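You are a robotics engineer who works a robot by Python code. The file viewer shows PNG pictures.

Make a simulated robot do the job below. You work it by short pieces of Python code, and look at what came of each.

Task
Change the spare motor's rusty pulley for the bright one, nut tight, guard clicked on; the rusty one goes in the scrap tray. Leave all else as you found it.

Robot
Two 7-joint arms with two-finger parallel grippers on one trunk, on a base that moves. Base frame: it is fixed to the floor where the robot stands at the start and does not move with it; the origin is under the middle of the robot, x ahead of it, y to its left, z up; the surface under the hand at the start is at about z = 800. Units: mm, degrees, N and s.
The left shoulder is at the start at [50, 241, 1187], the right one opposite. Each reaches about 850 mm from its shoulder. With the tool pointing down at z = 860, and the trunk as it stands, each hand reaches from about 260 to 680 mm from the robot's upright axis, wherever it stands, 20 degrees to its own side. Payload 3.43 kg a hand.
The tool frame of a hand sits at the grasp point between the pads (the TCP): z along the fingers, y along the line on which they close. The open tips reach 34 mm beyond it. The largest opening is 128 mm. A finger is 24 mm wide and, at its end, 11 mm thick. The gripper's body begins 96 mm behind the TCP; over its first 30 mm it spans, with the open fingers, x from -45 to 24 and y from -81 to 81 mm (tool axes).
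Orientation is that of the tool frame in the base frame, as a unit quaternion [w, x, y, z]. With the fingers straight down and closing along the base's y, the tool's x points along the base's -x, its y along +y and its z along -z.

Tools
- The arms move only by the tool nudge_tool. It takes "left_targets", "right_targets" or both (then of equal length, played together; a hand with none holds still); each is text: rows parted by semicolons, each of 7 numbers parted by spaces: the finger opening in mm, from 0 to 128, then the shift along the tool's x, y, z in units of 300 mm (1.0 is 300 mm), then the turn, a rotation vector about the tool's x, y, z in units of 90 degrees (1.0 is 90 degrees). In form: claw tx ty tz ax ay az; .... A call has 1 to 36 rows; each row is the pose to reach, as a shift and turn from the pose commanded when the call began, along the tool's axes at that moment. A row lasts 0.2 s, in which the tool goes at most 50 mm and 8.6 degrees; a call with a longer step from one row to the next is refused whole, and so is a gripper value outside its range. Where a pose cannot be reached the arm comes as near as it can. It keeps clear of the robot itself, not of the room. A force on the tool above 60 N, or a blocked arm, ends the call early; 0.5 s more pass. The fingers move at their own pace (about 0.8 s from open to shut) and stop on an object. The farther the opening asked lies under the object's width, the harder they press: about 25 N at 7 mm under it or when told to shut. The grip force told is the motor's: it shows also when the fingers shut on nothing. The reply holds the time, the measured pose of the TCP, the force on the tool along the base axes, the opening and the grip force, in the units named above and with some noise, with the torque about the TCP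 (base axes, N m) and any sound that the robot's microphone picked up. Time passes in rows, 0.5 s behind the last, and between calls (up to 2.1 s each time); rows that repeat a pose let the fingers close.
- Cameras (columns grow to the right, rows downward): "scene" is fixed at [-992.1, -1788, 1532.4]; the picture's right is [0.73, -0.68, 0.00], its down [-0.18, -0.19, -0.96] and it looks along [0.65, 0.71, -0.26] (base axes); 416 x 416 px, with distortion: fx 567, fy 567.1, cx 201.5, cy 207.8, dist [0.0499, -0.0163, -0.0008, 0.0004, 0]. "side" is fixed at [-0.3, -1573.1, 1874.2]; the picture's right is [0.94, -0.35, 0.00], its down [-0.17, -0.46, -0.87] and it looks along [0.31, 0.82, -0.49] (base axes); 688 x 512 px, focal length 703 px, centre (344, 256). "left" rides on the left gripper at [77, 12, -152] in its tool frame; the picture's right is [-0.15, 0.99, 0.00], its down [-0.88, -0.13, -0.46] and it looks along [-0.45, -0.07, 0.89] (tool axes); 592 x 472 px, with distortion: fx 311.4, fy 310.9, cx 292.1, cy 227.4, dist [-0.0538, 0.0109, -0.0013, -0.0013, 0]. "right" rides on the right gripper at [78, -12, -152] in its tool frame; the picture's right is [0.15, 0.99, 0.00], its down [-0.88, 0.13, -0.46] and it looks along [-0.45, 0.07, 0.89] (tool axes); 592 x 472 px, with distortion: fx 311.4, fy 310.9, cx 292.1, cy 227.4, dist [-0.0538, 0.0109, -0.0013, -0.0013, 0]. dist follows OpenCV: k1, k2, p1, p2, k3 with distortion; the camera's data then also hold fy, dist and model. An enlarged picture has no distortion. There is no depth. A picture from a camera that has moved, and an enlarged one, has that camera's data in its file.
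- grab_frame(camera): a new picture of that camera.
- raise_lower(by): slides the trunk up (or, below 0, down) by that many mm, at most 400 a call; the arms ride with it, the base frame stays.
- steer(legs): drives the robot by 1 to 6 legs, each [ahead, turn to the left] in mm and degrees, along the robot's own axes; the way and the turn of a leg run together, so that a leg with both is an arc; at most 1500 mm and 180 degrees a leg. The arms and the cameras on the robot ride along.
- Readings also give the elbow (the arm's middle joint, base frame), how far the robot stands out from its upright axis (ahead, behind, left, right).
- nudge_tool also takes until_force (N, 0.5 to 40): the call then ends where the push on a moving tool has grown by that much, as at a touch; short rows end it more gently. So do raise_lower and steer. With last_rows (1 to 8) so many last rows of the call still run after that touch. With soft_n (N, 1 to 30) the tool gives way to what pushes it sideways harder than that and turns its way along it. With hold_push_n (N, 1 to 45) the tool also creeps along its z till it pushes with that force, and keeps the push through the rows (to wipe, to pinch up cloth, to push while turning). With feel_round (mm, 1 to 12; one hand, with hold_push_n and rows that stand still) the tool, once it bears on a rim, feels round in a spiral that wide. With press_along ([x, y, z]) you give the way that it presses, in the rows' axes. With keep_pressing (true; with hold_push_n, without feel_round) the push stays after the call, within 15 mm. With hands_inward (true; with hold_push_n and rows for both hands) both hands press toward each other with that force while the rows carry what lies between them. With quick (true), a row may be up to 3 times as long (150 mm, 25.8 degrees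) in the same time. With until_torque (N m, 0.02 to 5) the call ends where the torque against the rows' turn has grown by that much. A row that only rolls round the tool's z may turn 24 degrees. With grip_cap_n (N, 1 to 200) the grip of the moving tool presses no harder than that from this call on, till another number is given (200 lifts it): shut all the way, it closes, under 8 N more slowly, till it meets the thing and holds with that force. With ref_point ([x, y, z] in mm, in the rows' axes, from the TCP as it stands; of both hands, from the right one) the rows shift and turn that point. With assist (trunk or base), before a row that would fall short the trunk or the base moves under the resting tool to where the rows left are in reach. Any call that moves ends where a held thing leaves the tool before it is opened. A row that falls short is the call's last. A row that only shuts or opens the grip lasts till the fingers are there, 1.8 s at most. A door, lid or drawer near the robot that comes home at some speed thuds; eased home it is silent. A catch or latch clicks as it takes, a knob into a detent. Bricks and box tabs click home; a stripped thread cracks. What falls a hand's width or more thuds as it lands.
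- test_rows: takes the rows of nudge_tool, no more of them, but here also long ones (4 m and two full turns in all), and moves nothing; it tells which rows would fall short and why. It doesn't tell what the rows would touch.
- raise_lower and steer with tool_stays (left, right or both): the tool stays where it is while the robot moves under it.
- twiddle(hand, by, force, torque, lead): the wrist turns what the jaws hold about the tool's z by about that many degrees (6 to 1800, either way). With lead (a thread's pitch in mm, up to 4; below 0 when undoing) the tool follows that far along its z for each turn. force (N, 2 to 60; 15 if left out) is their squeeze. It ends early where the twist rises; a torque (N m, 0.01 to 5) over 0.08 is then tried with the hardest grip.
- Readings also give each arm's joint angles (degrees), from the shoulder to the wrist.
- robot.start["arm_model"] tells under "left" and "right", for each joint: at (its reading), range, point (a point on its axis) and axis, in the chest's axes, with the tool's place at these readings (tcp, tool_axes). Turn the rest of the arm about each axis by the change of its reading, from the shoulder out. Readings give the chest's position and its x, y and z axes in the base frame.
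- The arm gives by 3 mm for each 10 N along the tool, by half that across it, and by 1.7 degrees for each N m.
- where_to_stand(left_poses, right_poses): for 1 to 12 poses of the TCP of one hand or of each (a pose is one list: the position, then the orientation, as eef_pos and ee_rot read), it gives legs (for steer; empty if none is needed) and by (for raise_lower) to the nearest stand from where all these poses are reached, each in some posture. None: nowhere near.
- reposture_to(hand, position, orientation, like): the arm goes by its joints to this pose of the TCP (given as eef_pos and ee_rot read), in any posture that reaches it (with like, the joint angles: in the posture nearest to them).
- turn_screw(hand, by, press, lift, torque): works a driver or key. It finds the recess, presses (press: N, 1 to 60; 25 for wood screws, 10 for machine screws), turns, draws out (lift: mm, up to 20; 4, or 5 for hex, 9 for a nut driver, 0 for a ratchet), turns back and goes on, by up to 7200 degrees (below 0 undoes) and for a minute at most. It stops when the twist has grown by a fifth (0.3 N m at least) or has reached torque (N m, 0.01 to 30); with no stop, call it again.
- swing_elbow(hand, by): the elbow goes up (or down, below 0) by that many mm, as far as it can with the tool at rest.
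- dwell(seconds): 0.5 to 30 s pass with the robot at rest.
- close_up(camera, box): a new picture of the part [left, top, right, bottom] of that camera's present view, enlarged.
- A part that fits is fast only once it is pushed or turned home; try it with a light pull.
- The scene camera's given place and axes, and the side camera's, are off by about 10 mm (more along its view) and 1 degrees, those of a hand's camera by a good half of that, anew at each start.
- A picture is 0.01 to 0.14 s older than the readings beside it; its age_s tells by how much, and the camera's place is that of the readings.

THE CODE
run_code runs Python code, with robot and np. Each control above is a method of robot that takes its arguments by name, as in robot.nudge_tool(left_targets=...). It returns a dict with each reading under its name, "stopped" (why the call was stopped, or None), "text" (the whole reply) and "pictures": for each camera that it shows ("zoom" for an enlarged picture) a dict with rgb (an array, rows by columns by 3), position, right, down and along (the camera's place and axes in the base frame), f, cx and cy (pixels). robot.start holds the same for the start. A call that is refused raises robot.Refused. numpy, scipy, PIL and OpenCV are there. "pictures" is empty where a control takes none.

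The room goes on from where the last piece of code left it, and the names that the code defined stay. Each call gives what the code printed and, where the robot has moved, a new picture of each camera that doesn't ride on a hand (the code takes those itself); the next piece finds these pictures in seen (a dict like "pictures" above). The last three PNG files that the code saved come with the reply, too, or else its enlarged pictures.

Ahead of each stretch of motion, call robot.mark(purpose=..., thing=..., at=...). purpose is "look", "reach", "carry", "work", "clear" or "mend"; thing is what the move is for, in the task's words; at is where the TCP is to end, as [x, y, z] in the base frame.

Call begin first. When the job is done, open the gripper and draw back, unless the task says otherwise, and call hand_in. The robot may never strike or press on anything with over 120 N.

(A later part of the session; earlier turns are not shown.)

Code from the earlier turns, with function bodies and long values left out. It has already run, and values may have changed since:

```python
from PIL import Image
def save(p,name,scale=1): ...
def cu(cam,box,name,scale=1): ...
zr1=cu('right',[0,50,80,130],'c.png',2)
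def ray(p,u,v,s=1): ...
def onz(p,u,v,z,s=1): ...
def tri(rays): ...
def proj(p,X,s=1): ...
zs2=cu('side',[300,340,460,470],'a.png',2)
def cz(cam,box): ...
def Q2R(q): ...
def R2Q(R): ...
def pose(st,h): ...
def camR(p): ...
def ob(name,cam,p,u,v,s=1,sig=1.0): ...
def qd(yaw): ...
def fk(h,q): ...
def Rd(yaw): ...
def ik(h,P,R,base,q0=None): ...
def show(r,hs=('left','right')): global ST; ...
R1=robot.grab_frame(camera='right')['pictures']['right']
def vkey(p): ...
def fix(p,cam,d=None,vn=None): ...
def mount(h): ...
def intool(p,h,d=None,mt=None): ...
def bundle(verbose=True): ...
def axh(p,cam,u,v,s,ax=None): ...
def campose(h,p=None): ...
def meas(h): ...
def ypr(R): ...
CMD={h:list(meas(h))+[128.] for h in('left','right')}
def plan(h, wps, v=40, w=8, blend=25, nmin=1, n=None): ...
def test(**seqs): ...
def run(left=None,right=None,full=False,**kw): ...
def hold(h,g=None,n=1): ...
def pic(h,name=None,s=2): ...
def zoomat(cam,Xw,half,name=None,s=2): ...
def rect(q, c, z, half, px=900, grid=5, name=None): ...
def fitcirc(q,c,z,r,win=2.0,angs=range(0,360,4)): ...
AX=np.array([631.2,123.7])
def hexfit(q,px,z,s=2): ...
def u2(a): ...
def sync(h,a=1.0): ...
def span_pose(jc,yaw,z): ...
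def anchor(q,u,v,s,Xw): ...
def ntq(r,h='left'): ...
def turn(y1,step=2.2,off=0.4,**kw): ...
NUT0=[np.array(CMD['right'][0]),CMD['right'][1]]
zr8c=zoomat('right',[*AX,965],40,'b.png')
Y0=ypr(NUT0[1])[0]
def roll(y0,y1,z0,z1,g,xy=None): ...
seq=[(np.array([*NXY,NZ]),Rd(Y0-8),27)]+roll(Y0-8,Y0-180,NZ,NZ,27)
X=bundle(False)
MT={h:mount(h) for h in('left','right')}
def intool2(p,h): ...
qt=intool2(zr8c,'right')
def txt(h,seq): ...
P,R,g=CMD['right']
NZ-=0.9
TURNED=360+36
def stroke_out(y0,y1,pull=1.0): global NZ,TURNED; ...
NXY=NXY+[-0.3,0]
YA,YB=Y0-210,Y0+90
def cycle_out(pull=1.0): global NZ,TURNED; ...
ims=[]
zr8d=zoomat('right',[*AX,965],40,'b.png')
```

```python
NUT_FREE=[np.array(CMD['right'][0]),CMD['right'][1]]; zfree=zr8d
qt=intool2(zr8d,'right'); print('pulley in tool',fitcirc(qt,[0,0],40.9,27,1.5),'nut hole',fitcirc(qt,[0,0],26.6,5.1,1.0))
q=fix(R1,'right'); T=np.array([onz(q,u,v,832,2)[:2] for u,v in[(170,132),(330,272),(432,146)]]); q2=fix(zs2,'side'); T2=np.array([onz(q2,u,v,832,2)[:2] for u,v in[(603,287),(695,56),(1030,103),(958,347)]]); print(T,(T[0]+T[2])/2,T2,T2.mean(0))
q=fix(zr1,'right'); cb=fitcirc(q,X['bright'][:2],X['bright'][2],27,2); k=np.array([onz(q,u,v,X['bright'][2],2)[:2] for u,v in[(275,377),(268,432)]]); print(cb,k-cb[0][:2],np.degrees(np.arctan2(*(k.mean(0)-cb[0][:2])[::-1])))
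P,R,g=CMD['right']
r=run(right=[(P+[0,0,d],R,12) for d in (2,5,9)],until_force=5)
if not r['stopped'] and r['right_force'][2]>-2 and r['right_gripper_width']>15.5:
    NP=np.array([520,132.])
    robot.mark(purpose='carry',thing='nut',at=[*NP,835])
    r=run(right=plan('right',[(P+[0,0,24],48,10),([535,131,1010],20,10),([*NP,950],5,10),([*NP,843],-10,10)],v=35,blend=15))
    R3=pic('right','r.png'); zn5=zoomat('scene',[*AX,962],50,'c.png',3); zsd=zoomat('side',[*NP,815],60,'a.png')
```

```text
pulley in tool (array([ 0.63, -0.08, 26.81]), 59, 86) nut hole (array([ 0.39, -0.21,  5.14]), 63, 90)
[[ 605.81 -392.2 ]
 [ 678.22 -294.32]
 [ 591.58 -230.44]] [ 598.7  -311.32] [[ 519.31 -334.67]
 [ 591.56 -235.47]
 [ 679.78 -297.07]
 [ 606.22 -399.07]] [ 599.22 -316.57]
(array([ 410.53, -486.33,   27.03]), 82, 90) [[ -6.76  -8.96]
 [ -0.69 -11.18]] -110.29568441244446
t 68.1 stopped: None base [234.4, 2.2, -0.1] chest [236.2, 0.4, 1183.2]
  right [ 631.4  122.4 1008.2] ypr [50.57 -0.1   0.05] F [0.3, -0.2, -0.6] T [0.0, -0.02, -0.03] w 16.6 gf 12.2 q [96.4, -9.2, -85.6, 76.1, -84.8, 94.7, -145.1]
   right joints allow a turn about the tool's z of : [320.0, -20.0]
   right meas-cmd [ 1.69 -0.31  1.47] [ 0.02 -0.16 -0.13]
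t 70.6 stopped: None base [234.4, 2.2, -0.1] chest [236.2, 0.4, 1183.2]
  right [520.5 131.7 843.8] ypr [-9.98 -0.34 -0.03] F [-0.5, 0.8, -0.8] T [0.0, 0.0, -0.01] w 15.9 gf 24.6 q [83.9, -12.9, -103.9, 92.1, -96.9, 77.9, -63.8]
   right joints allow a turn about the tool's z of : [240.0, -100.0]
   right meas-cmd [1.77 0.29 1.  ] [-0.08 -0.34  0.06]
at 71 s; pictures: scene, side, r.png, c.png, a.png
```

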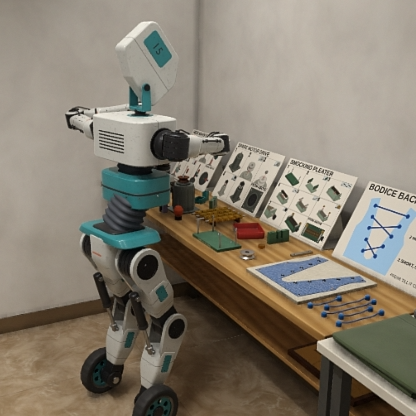

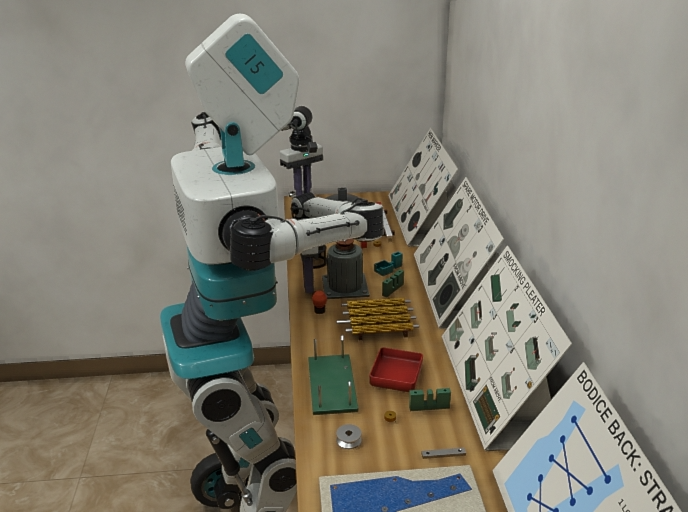

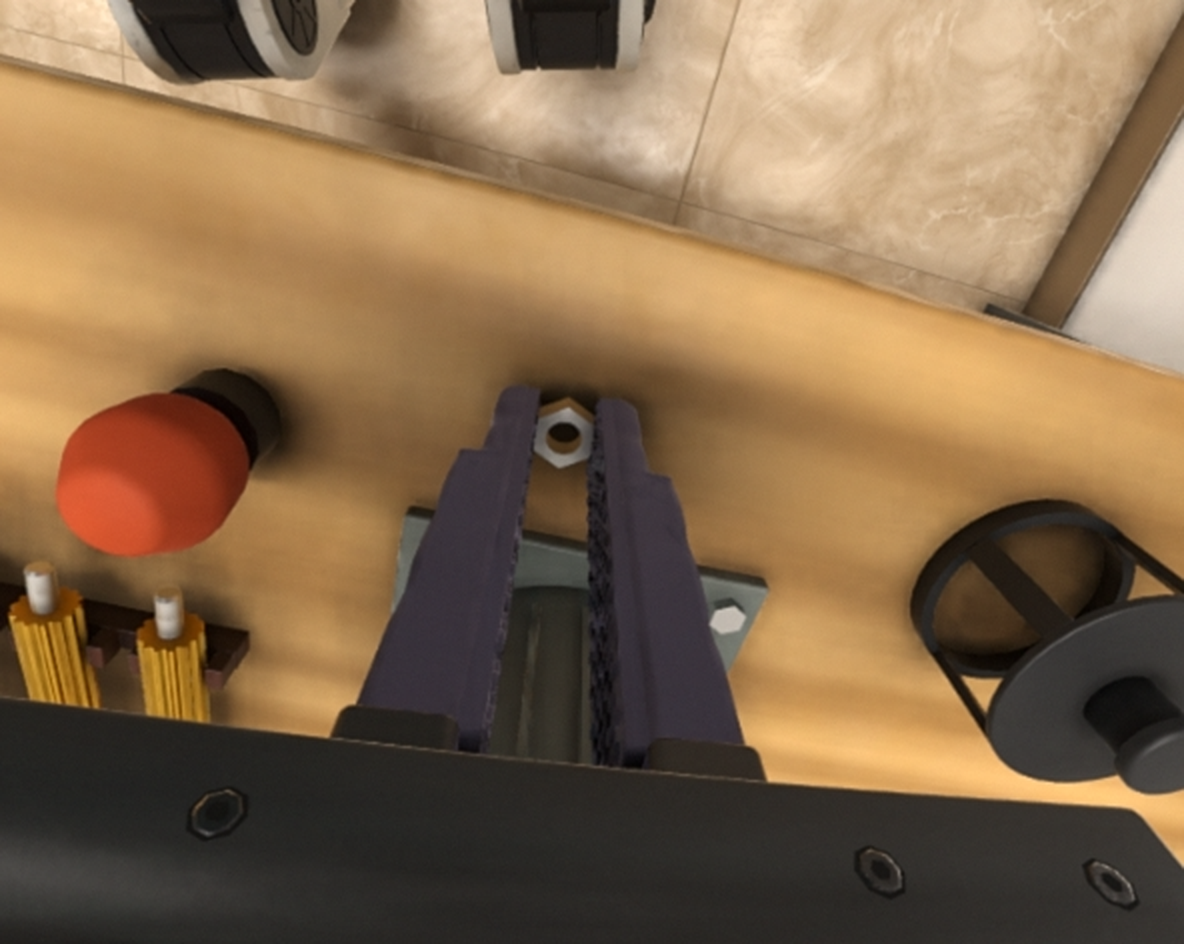

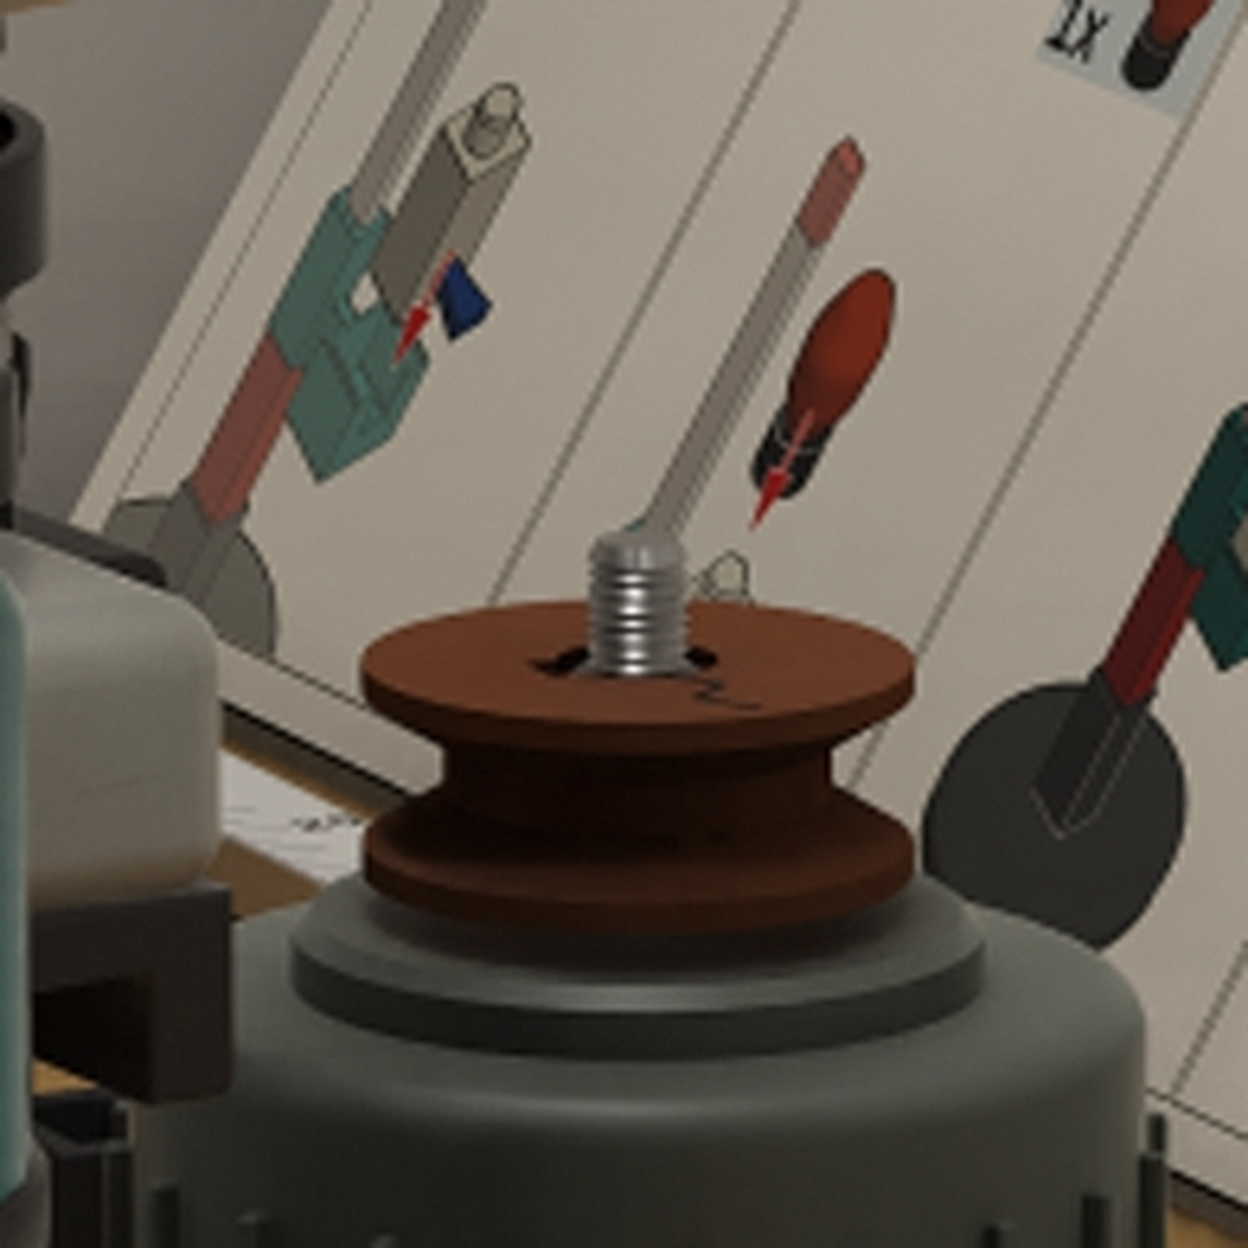

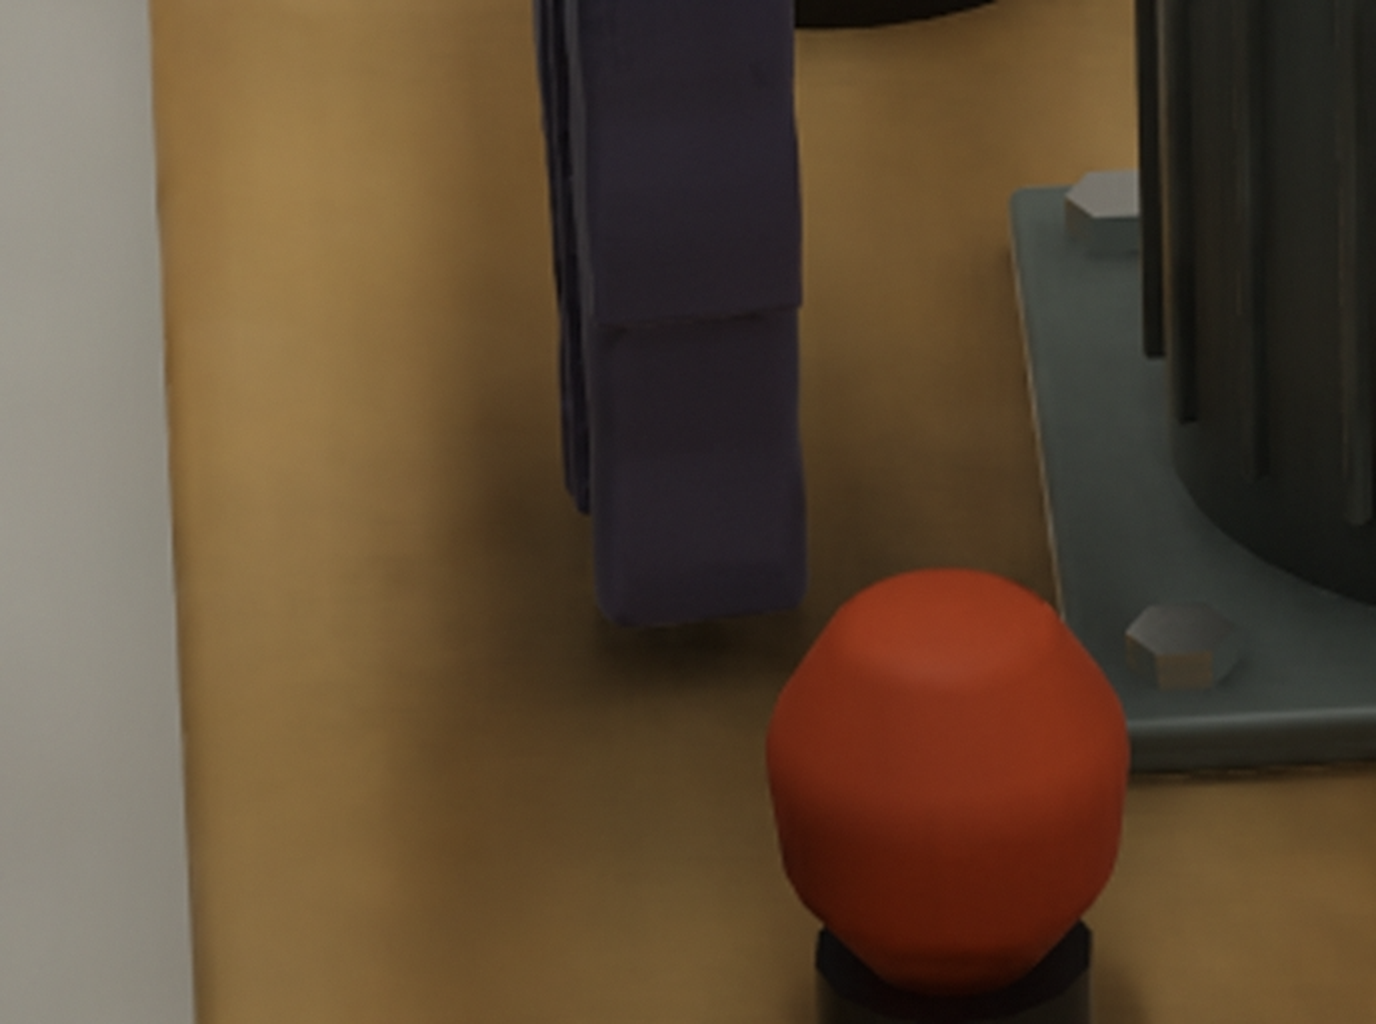

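```python
P,R,g=CMD['right']
r=run(right=[(P-[0,0,d],R,10) for d in (4,6.5,8,9,10,11)],until_force=3)
Pm=meas('right')[0]; CMD['right']=[np.array([*NP,Pm[2]-0.8]) if r['stopped'] else CMD['right'][0],R,10]
NUT_DOWN=[np.array(CMD['right'][0]),R]; print(NUT_DOWN[0])
robot.mark(purpose='clear',thing='nut',at=[*NP,870])
r=run(right=hold('right',30)); znd=zoomat('right',[*NP,805],40,'a.png')
robot.mark(purpose='reach',thing='rusty pulley',at=[*AX,970])
r=run(right=plan('right',[([*NP,870],-10,36),([*NP,990],-8,80),([*NXY,990],-8,78),([*NXY,970],-8,70)],v=35,blend=18))
zr10=zoomat('right',[*AX,957],50,'b.png'); zn5=zoomat('scene',[*AX,955],55,'c.png',3)
print(fitcirc(intool2(zr10,'right'),[0,0],13.3,27,2))
```

```text
t 72.2 stopped: stopped in row 6 (right hand): the force on the tool changed by as much as was asked; the commanded pose now lies on the row's line, as far along as the tool got base [234.4, 2.3, -0.1] chest [236.2, 0.4, 1183.1]
  right [521.  132.  835.7] ypr [-9.98 -0.34 -0.03] F [0.1, 0.6, 1.0] T [-0.03, 0.0, 0.0] w 16.3 gf 25.0 q [83.1, -13.0, -104.8, 91.6, -97.6, 77.2, -64.0]
   right joints allow a turn about the tool's z of : [240.0, -100.0]
   stopped in row 6 (right hand) : the force on the tool changed by as much as was asked; the commanded pose now lies on the row's line, as far along as the tool got
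   right meas-cmd [ 1.01 -0.53  4.3 ] [-0.11 -0.28  0.13]
[520.  132.  835.5]
t 73.0 stopped: None base [234.4, 2.2, -0.1] chest [236.2, 0.4, 1183.2]
  right [521.  132.1 835.7] ypr [-9.98 -0.34 -0.03] F [0.0, -0.1, -0.2] T [-0.02, -0.04, -0.02] w 30.1 gf 0.0 q [83.1, -13.0, -104.8, 91.6, -97.6, 77.2, -64.0]
   left_mean force : [-0.06, -0.44, -1.57]
   right_mean force : [0.14, -0.07, -0.14]
   right joints allow a turn about the tool's z of : [240.0, -100.0]
   right meas-cmd [ 1.01 -0.46  0.78] [-0.11 -0.28  0.13]
t 75.6 stopped: None base [234.4, 2.2, -0.1] chest [236.2, 0.5, 1183.2]
  right [629.9 122.3 968.4] ypr [-8.02  0.01 -0.11] F [-0.7, 0.6, -0.1] T [-0.01, 0.01, 0.0] w 70.5 gf 0.2 q [94.2, -9.0, -90.4, 77.2, -85.8, 90.0, -86.1]
   right joints allow a turn about the tool's z of : [260.0, -80.0]
   right meas-cmd [ 1.17 -1.03 -1.38] [-0.1  -0.07  0.02]
(array([-1.07,  0.65, 27.29]), 88, 90)
at 76 s; pictures: scene, side, a.png, b.png, c.png
```

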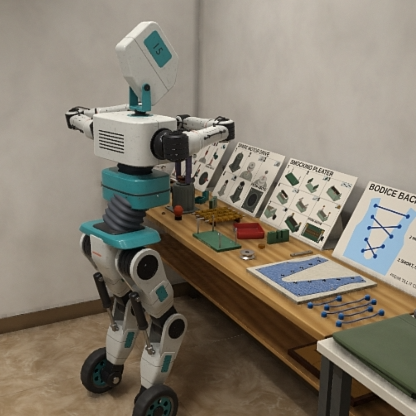

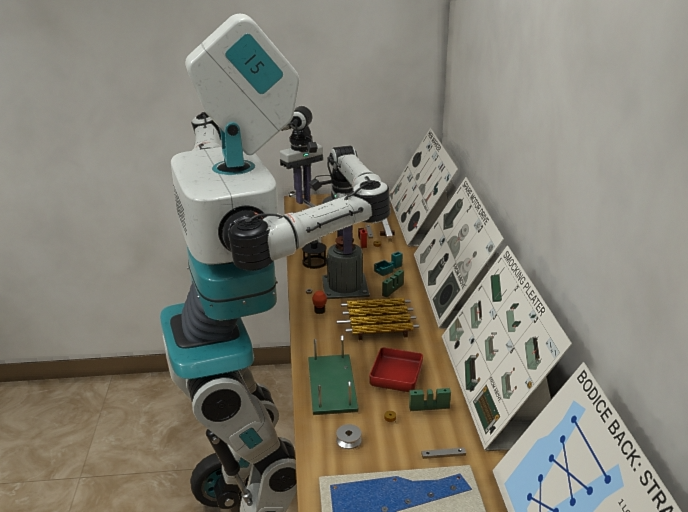

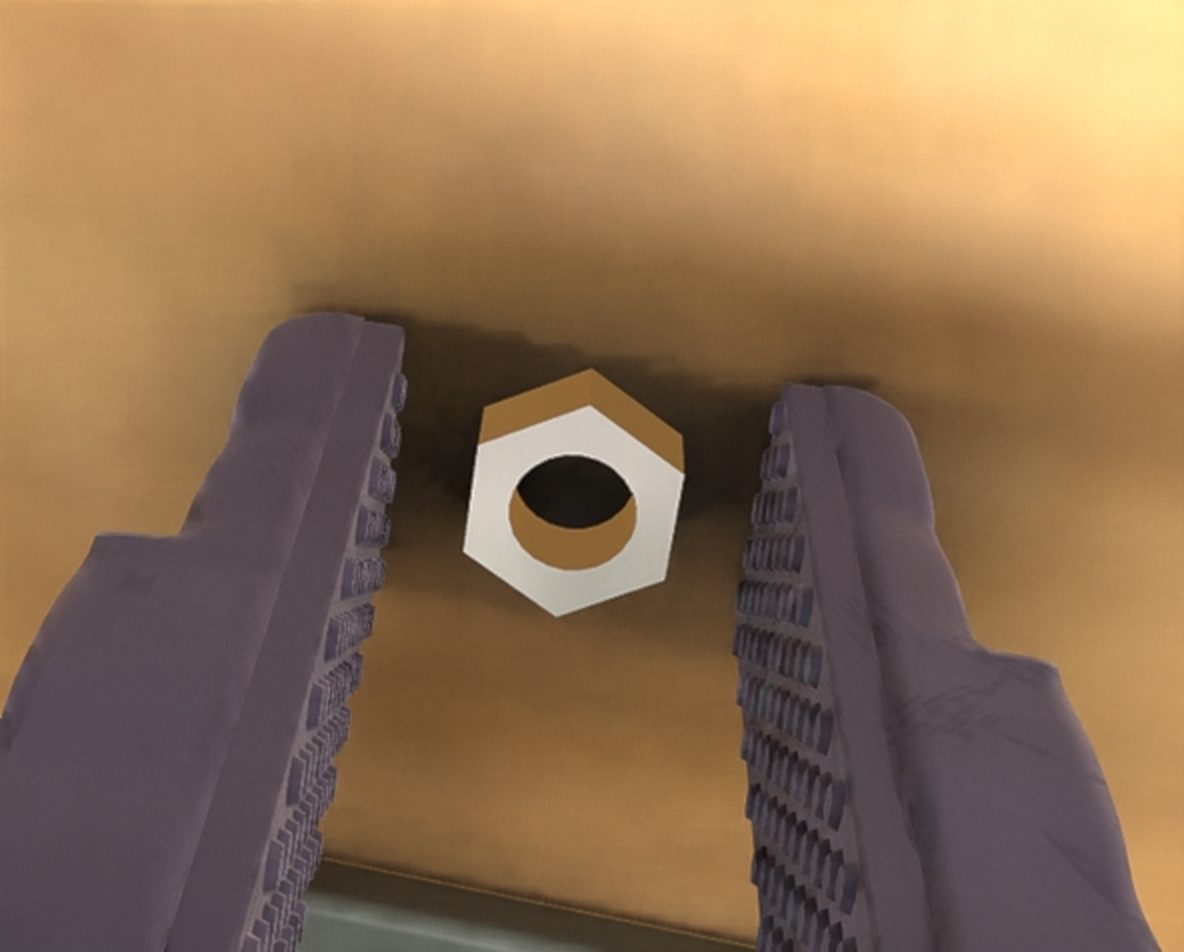

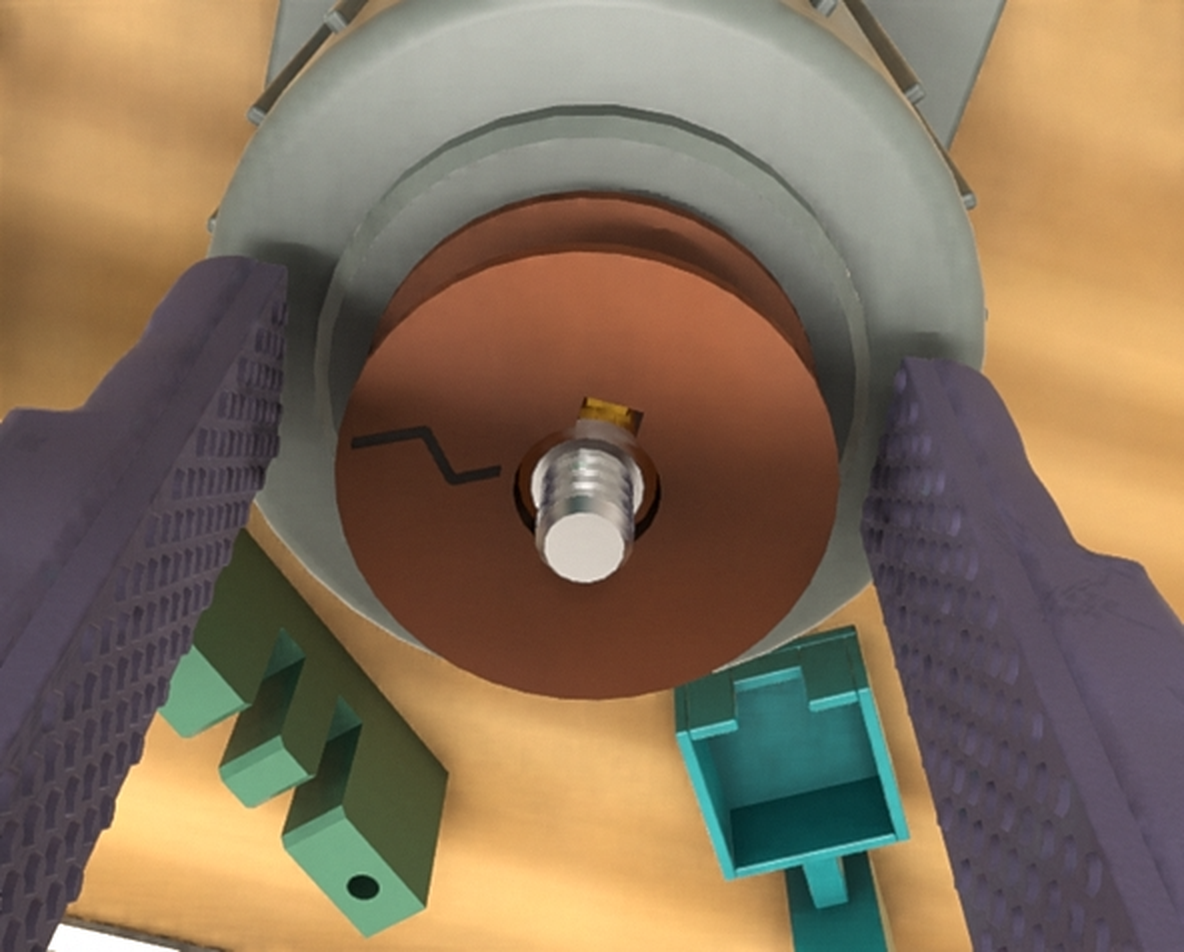

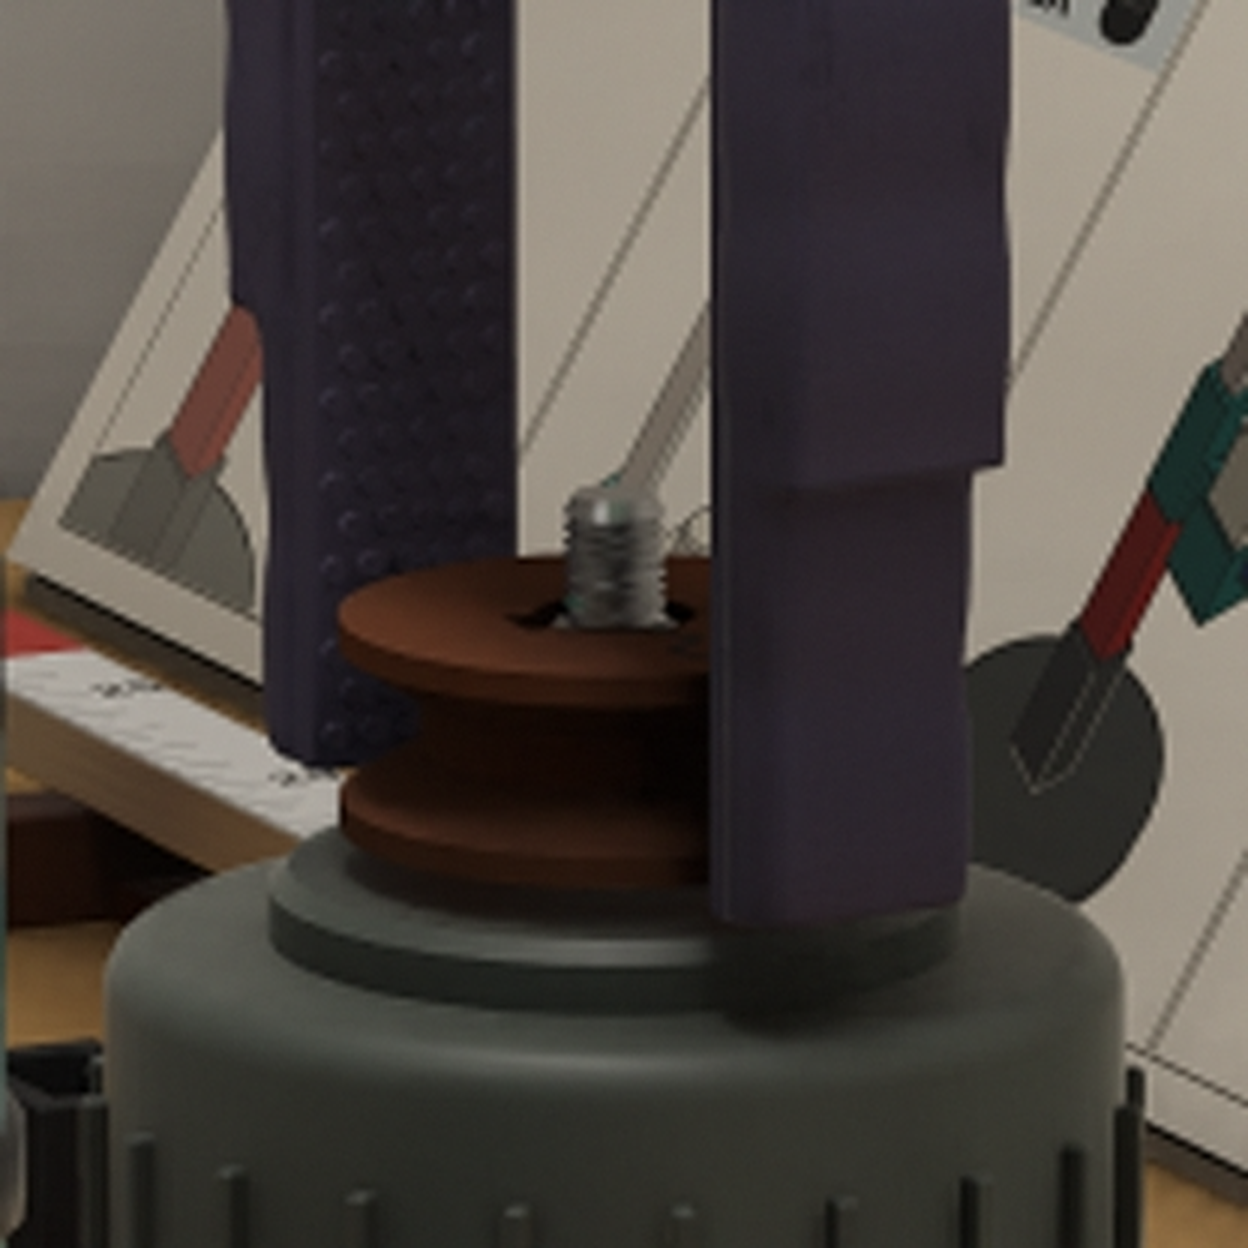

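```python
qt=intool2(zr10,'right'); print(fitcirc(qt,[0,0],11.8,27,2),fitcirc(qt,[-.3,.6],11.8,7.6,0.8,range(50,130,3)))
P,R,g=CMD['right']; CMD['right'][0]=P+R.apply([0.35,-0.75,1.3])
r=run(right=[(P+[0,0,-0.6],R,0)])
PUL_ON=[np.array(CMD['right'][0]),R]
P,R,g=CMD['right']
robot.mark(purpose='work',thing='rusty pulley',at=list(P+[0,0,42]))
r=run(right=[(P+[0,0,d],R,0) for d in (3,8,14,20,26)],until_force=20)
zr11=zoomat('right',[*AX,983],50,'b.png'); zn5=zoomat('scene',[*AX,955],55,'c.png',3)
```

```text
(array([-0.31,  0.57, 27.03]), 84, 90) (array([-0.35,  0.37,  8.07]), 24, 27)
t 76.9 stopped: None base [234.4, 2.2, -0.1] chest [236.2, 0.4, 1183.2]
  right [631.6 123.5 971. ] ypr [-8.02  0.01 -0.11] F [0.0, -0.4, -1.1] T [-0.04, -0.01, 0.01] w 53.3 gf 25.3 q [94.3, -9.3, -90.3, 76.6, -85.7, 90.1, -86.3]
   right joints allow a turn about the tool's z of : [260.0, -80.0]
   right meas-cmd [ 2.19 -0.15  1.78] [-0.16 -0.08  0.05]
t 78.5 stopped: None base [234.4, 2.2, -0.1] chest [236.4, 0.5, 1183.2]
  right [631.5 124.2 997.1] ypr [-8.02  0.01 -0.11] F [0.9, 0.6, -3.1] T [-0.02, 0.01, -0.01] w 53.3 gf 24.8 q [96.7, -9.4, -88.2, 75.8, -83.8, 92.4, -86.8]
   right joints allow a turn about the tool's z of : [260.0, -80.0]
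   right meas-cmd [2.18 0.16 2.26] [-0.11  0.04 -0.  ]
at 78 s; pictures: scene, side, b.png, c.png
```

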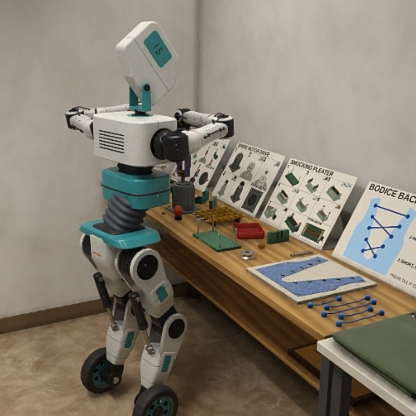

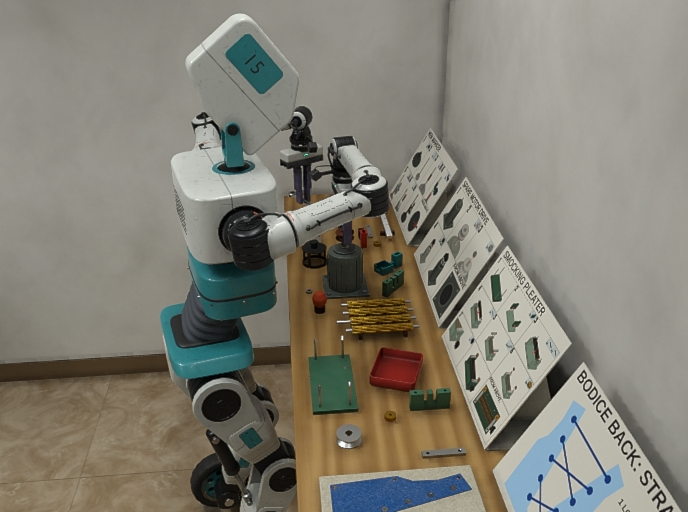

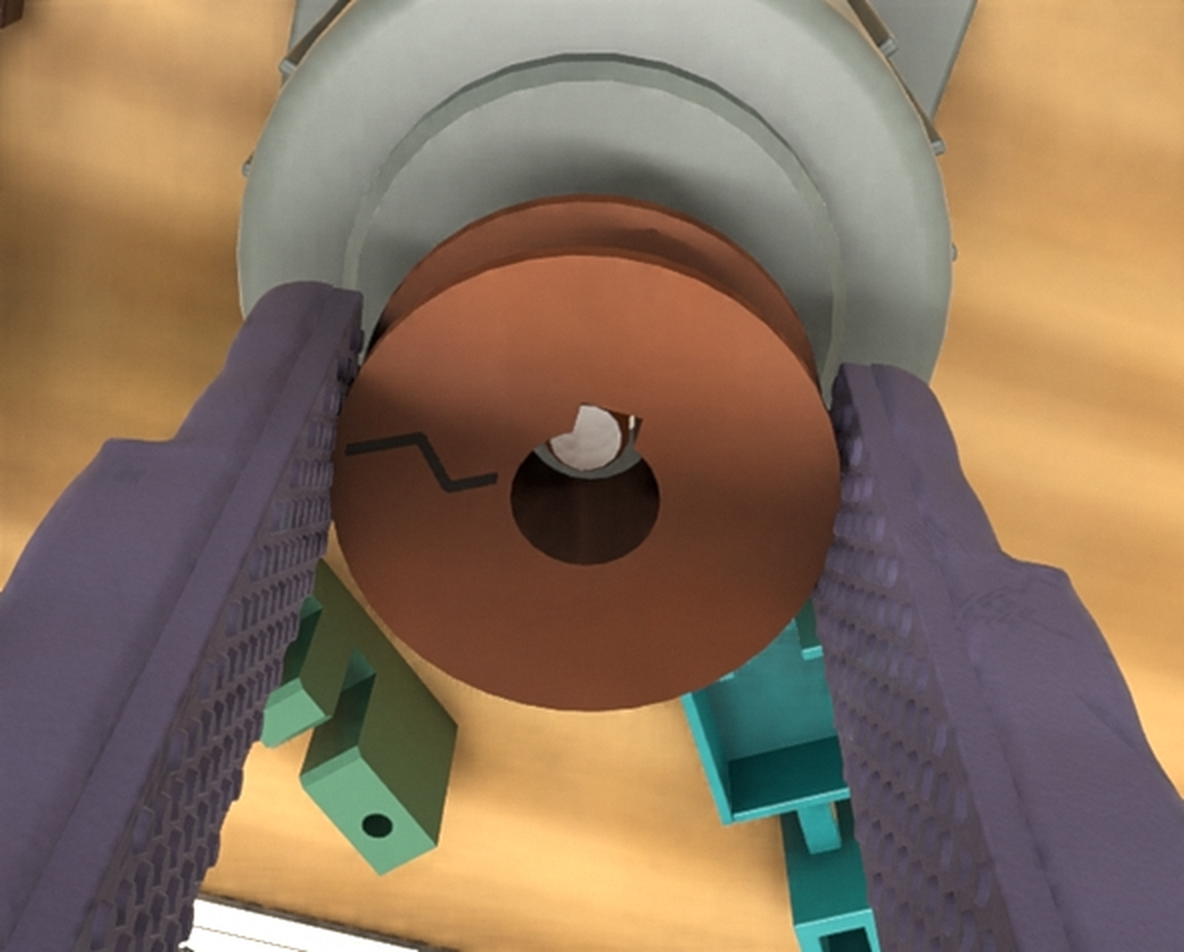

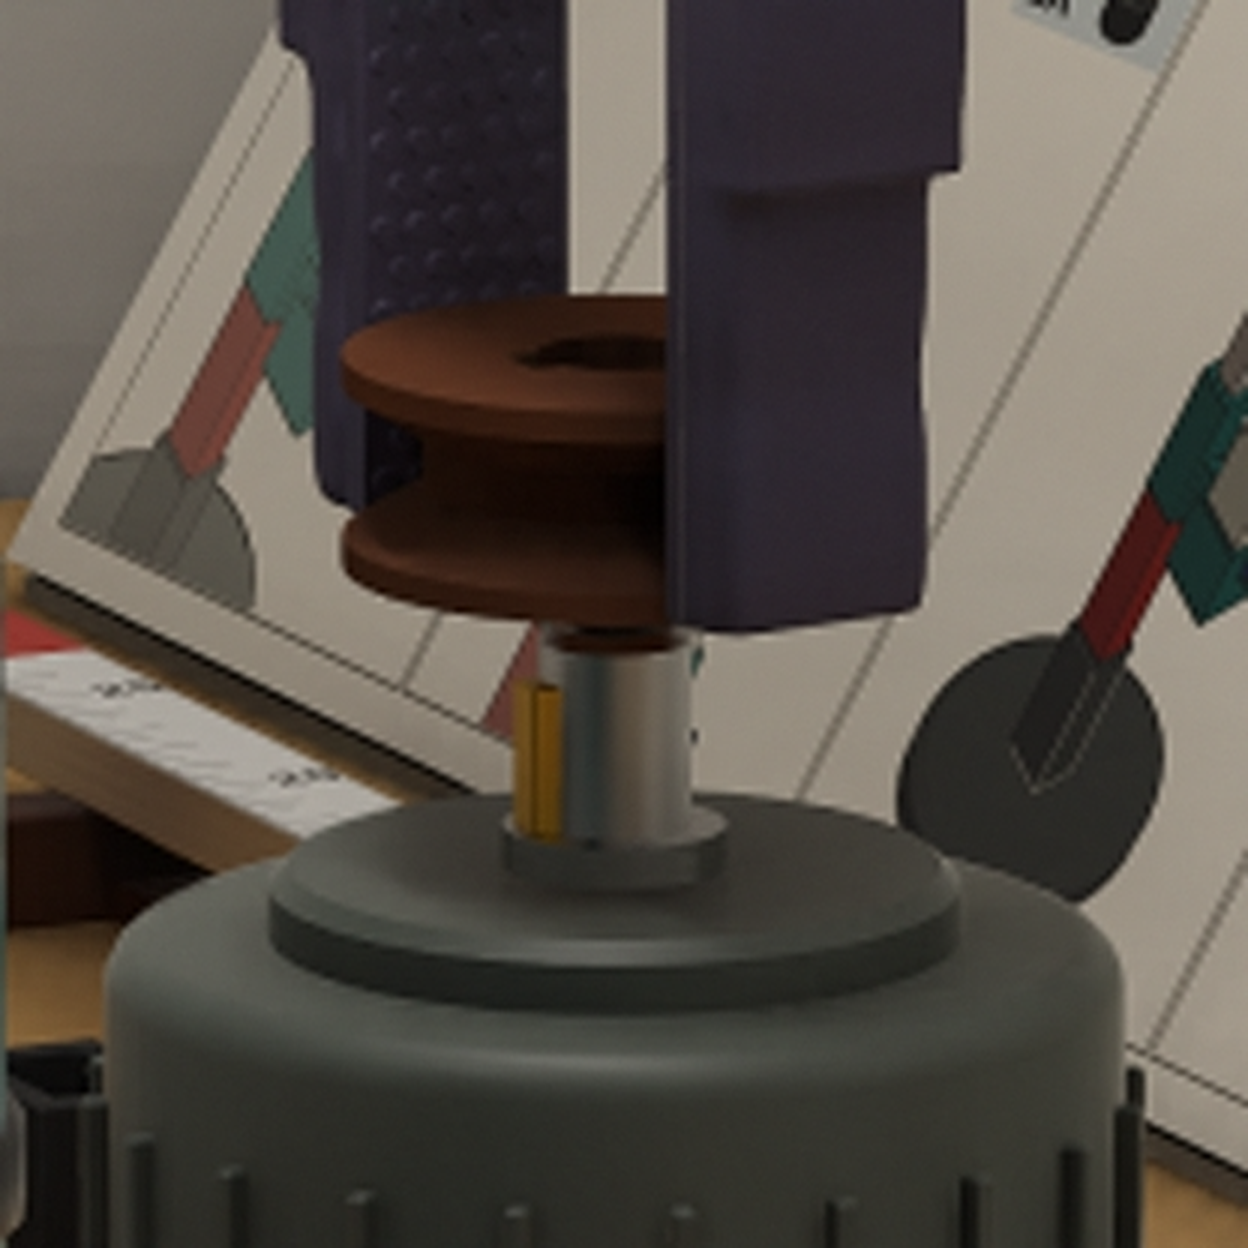

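```python
TP=np.array([599,-314.]); P,R,g=CMD['right']
seq=plan('right',[(P+[0,0,30],-8,0),([622,20,1024],-10,0),([602,-280,950],-22,0),([*TP,900],-25,0),([*TP,846],-25,0)],v=38,blend=14)
test(right=seq)
robot.mark(purpose='carry',thing='rusty pulley to the scrap tray',at=[*TP,837])
r=run(right=seq)
P,R,g=CMD['right']
if not r['stopped']: r=run(right=[(P-[0,0,d],R,0) for d in (3,5.5,7.5,9,10.5,12,13.5,15)],until_force=4)
R4=pic('right','r.png'); zsd=zoomat('side',[*TP,820],90,'a.png'); zk=zoomat('side',[*AX,950],45,'b.png'); zk2=zoomat('scene',[*AX,955],55)
```

```text
every row is in reach
t 82.1 stopped: None base [234.4, 2.2, -0.1] chest [237.1, -0.9, 1181.6]
  right [ 600.5 -314.3  848.6] ypr [-25.18  -0.11  -0.02] F [-0.2, 0.4, -2.3] T [0.01, 0.03, -0.02] w 53.3 gf 24.8 q [78.5, 71.0, -96.4, 120.7, -102.3, 77.1, -103.8]
   right joints allow a turn about the tool's z of : [270.0, -70.0]
   right meas-cmd [1.61 0.4  2.63] [-0.01 -0.08 -0.14]
t 84.0 stopped: stopped in row 7 (right hand): the force on the tool changed by as much as was asked; the commanded pose now lies on the row's line, as far along as the tool got base [234.4, 2.2, -0.1] chest [237.1, -0.9, 1181.5]
  right [ 600.3 -313.6  838.7] ypr [-25.18  -0.11  -0.02] F [-0.4, 0.9, -2.7] T [0.0, -0.03, -0.01] w 53.3 gf 24.9 q [77.3, 70.5, -96.8, 120.0, -103.4, 75.9, -103.8]
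   right joints allow a turn about the tool's z of : [270.0, -70.0]
   stopped in row 7 (right hand) : the force on the tool changed by as much as was asked; the commanded pose now lies on the row's line, as far along as the tool got
   right meas-cmd [1.93 0.07 7.73] [-0.01 -0.   -0.15]
at 84 s; pictures: scene, side, r.png, a.png, b.png
```

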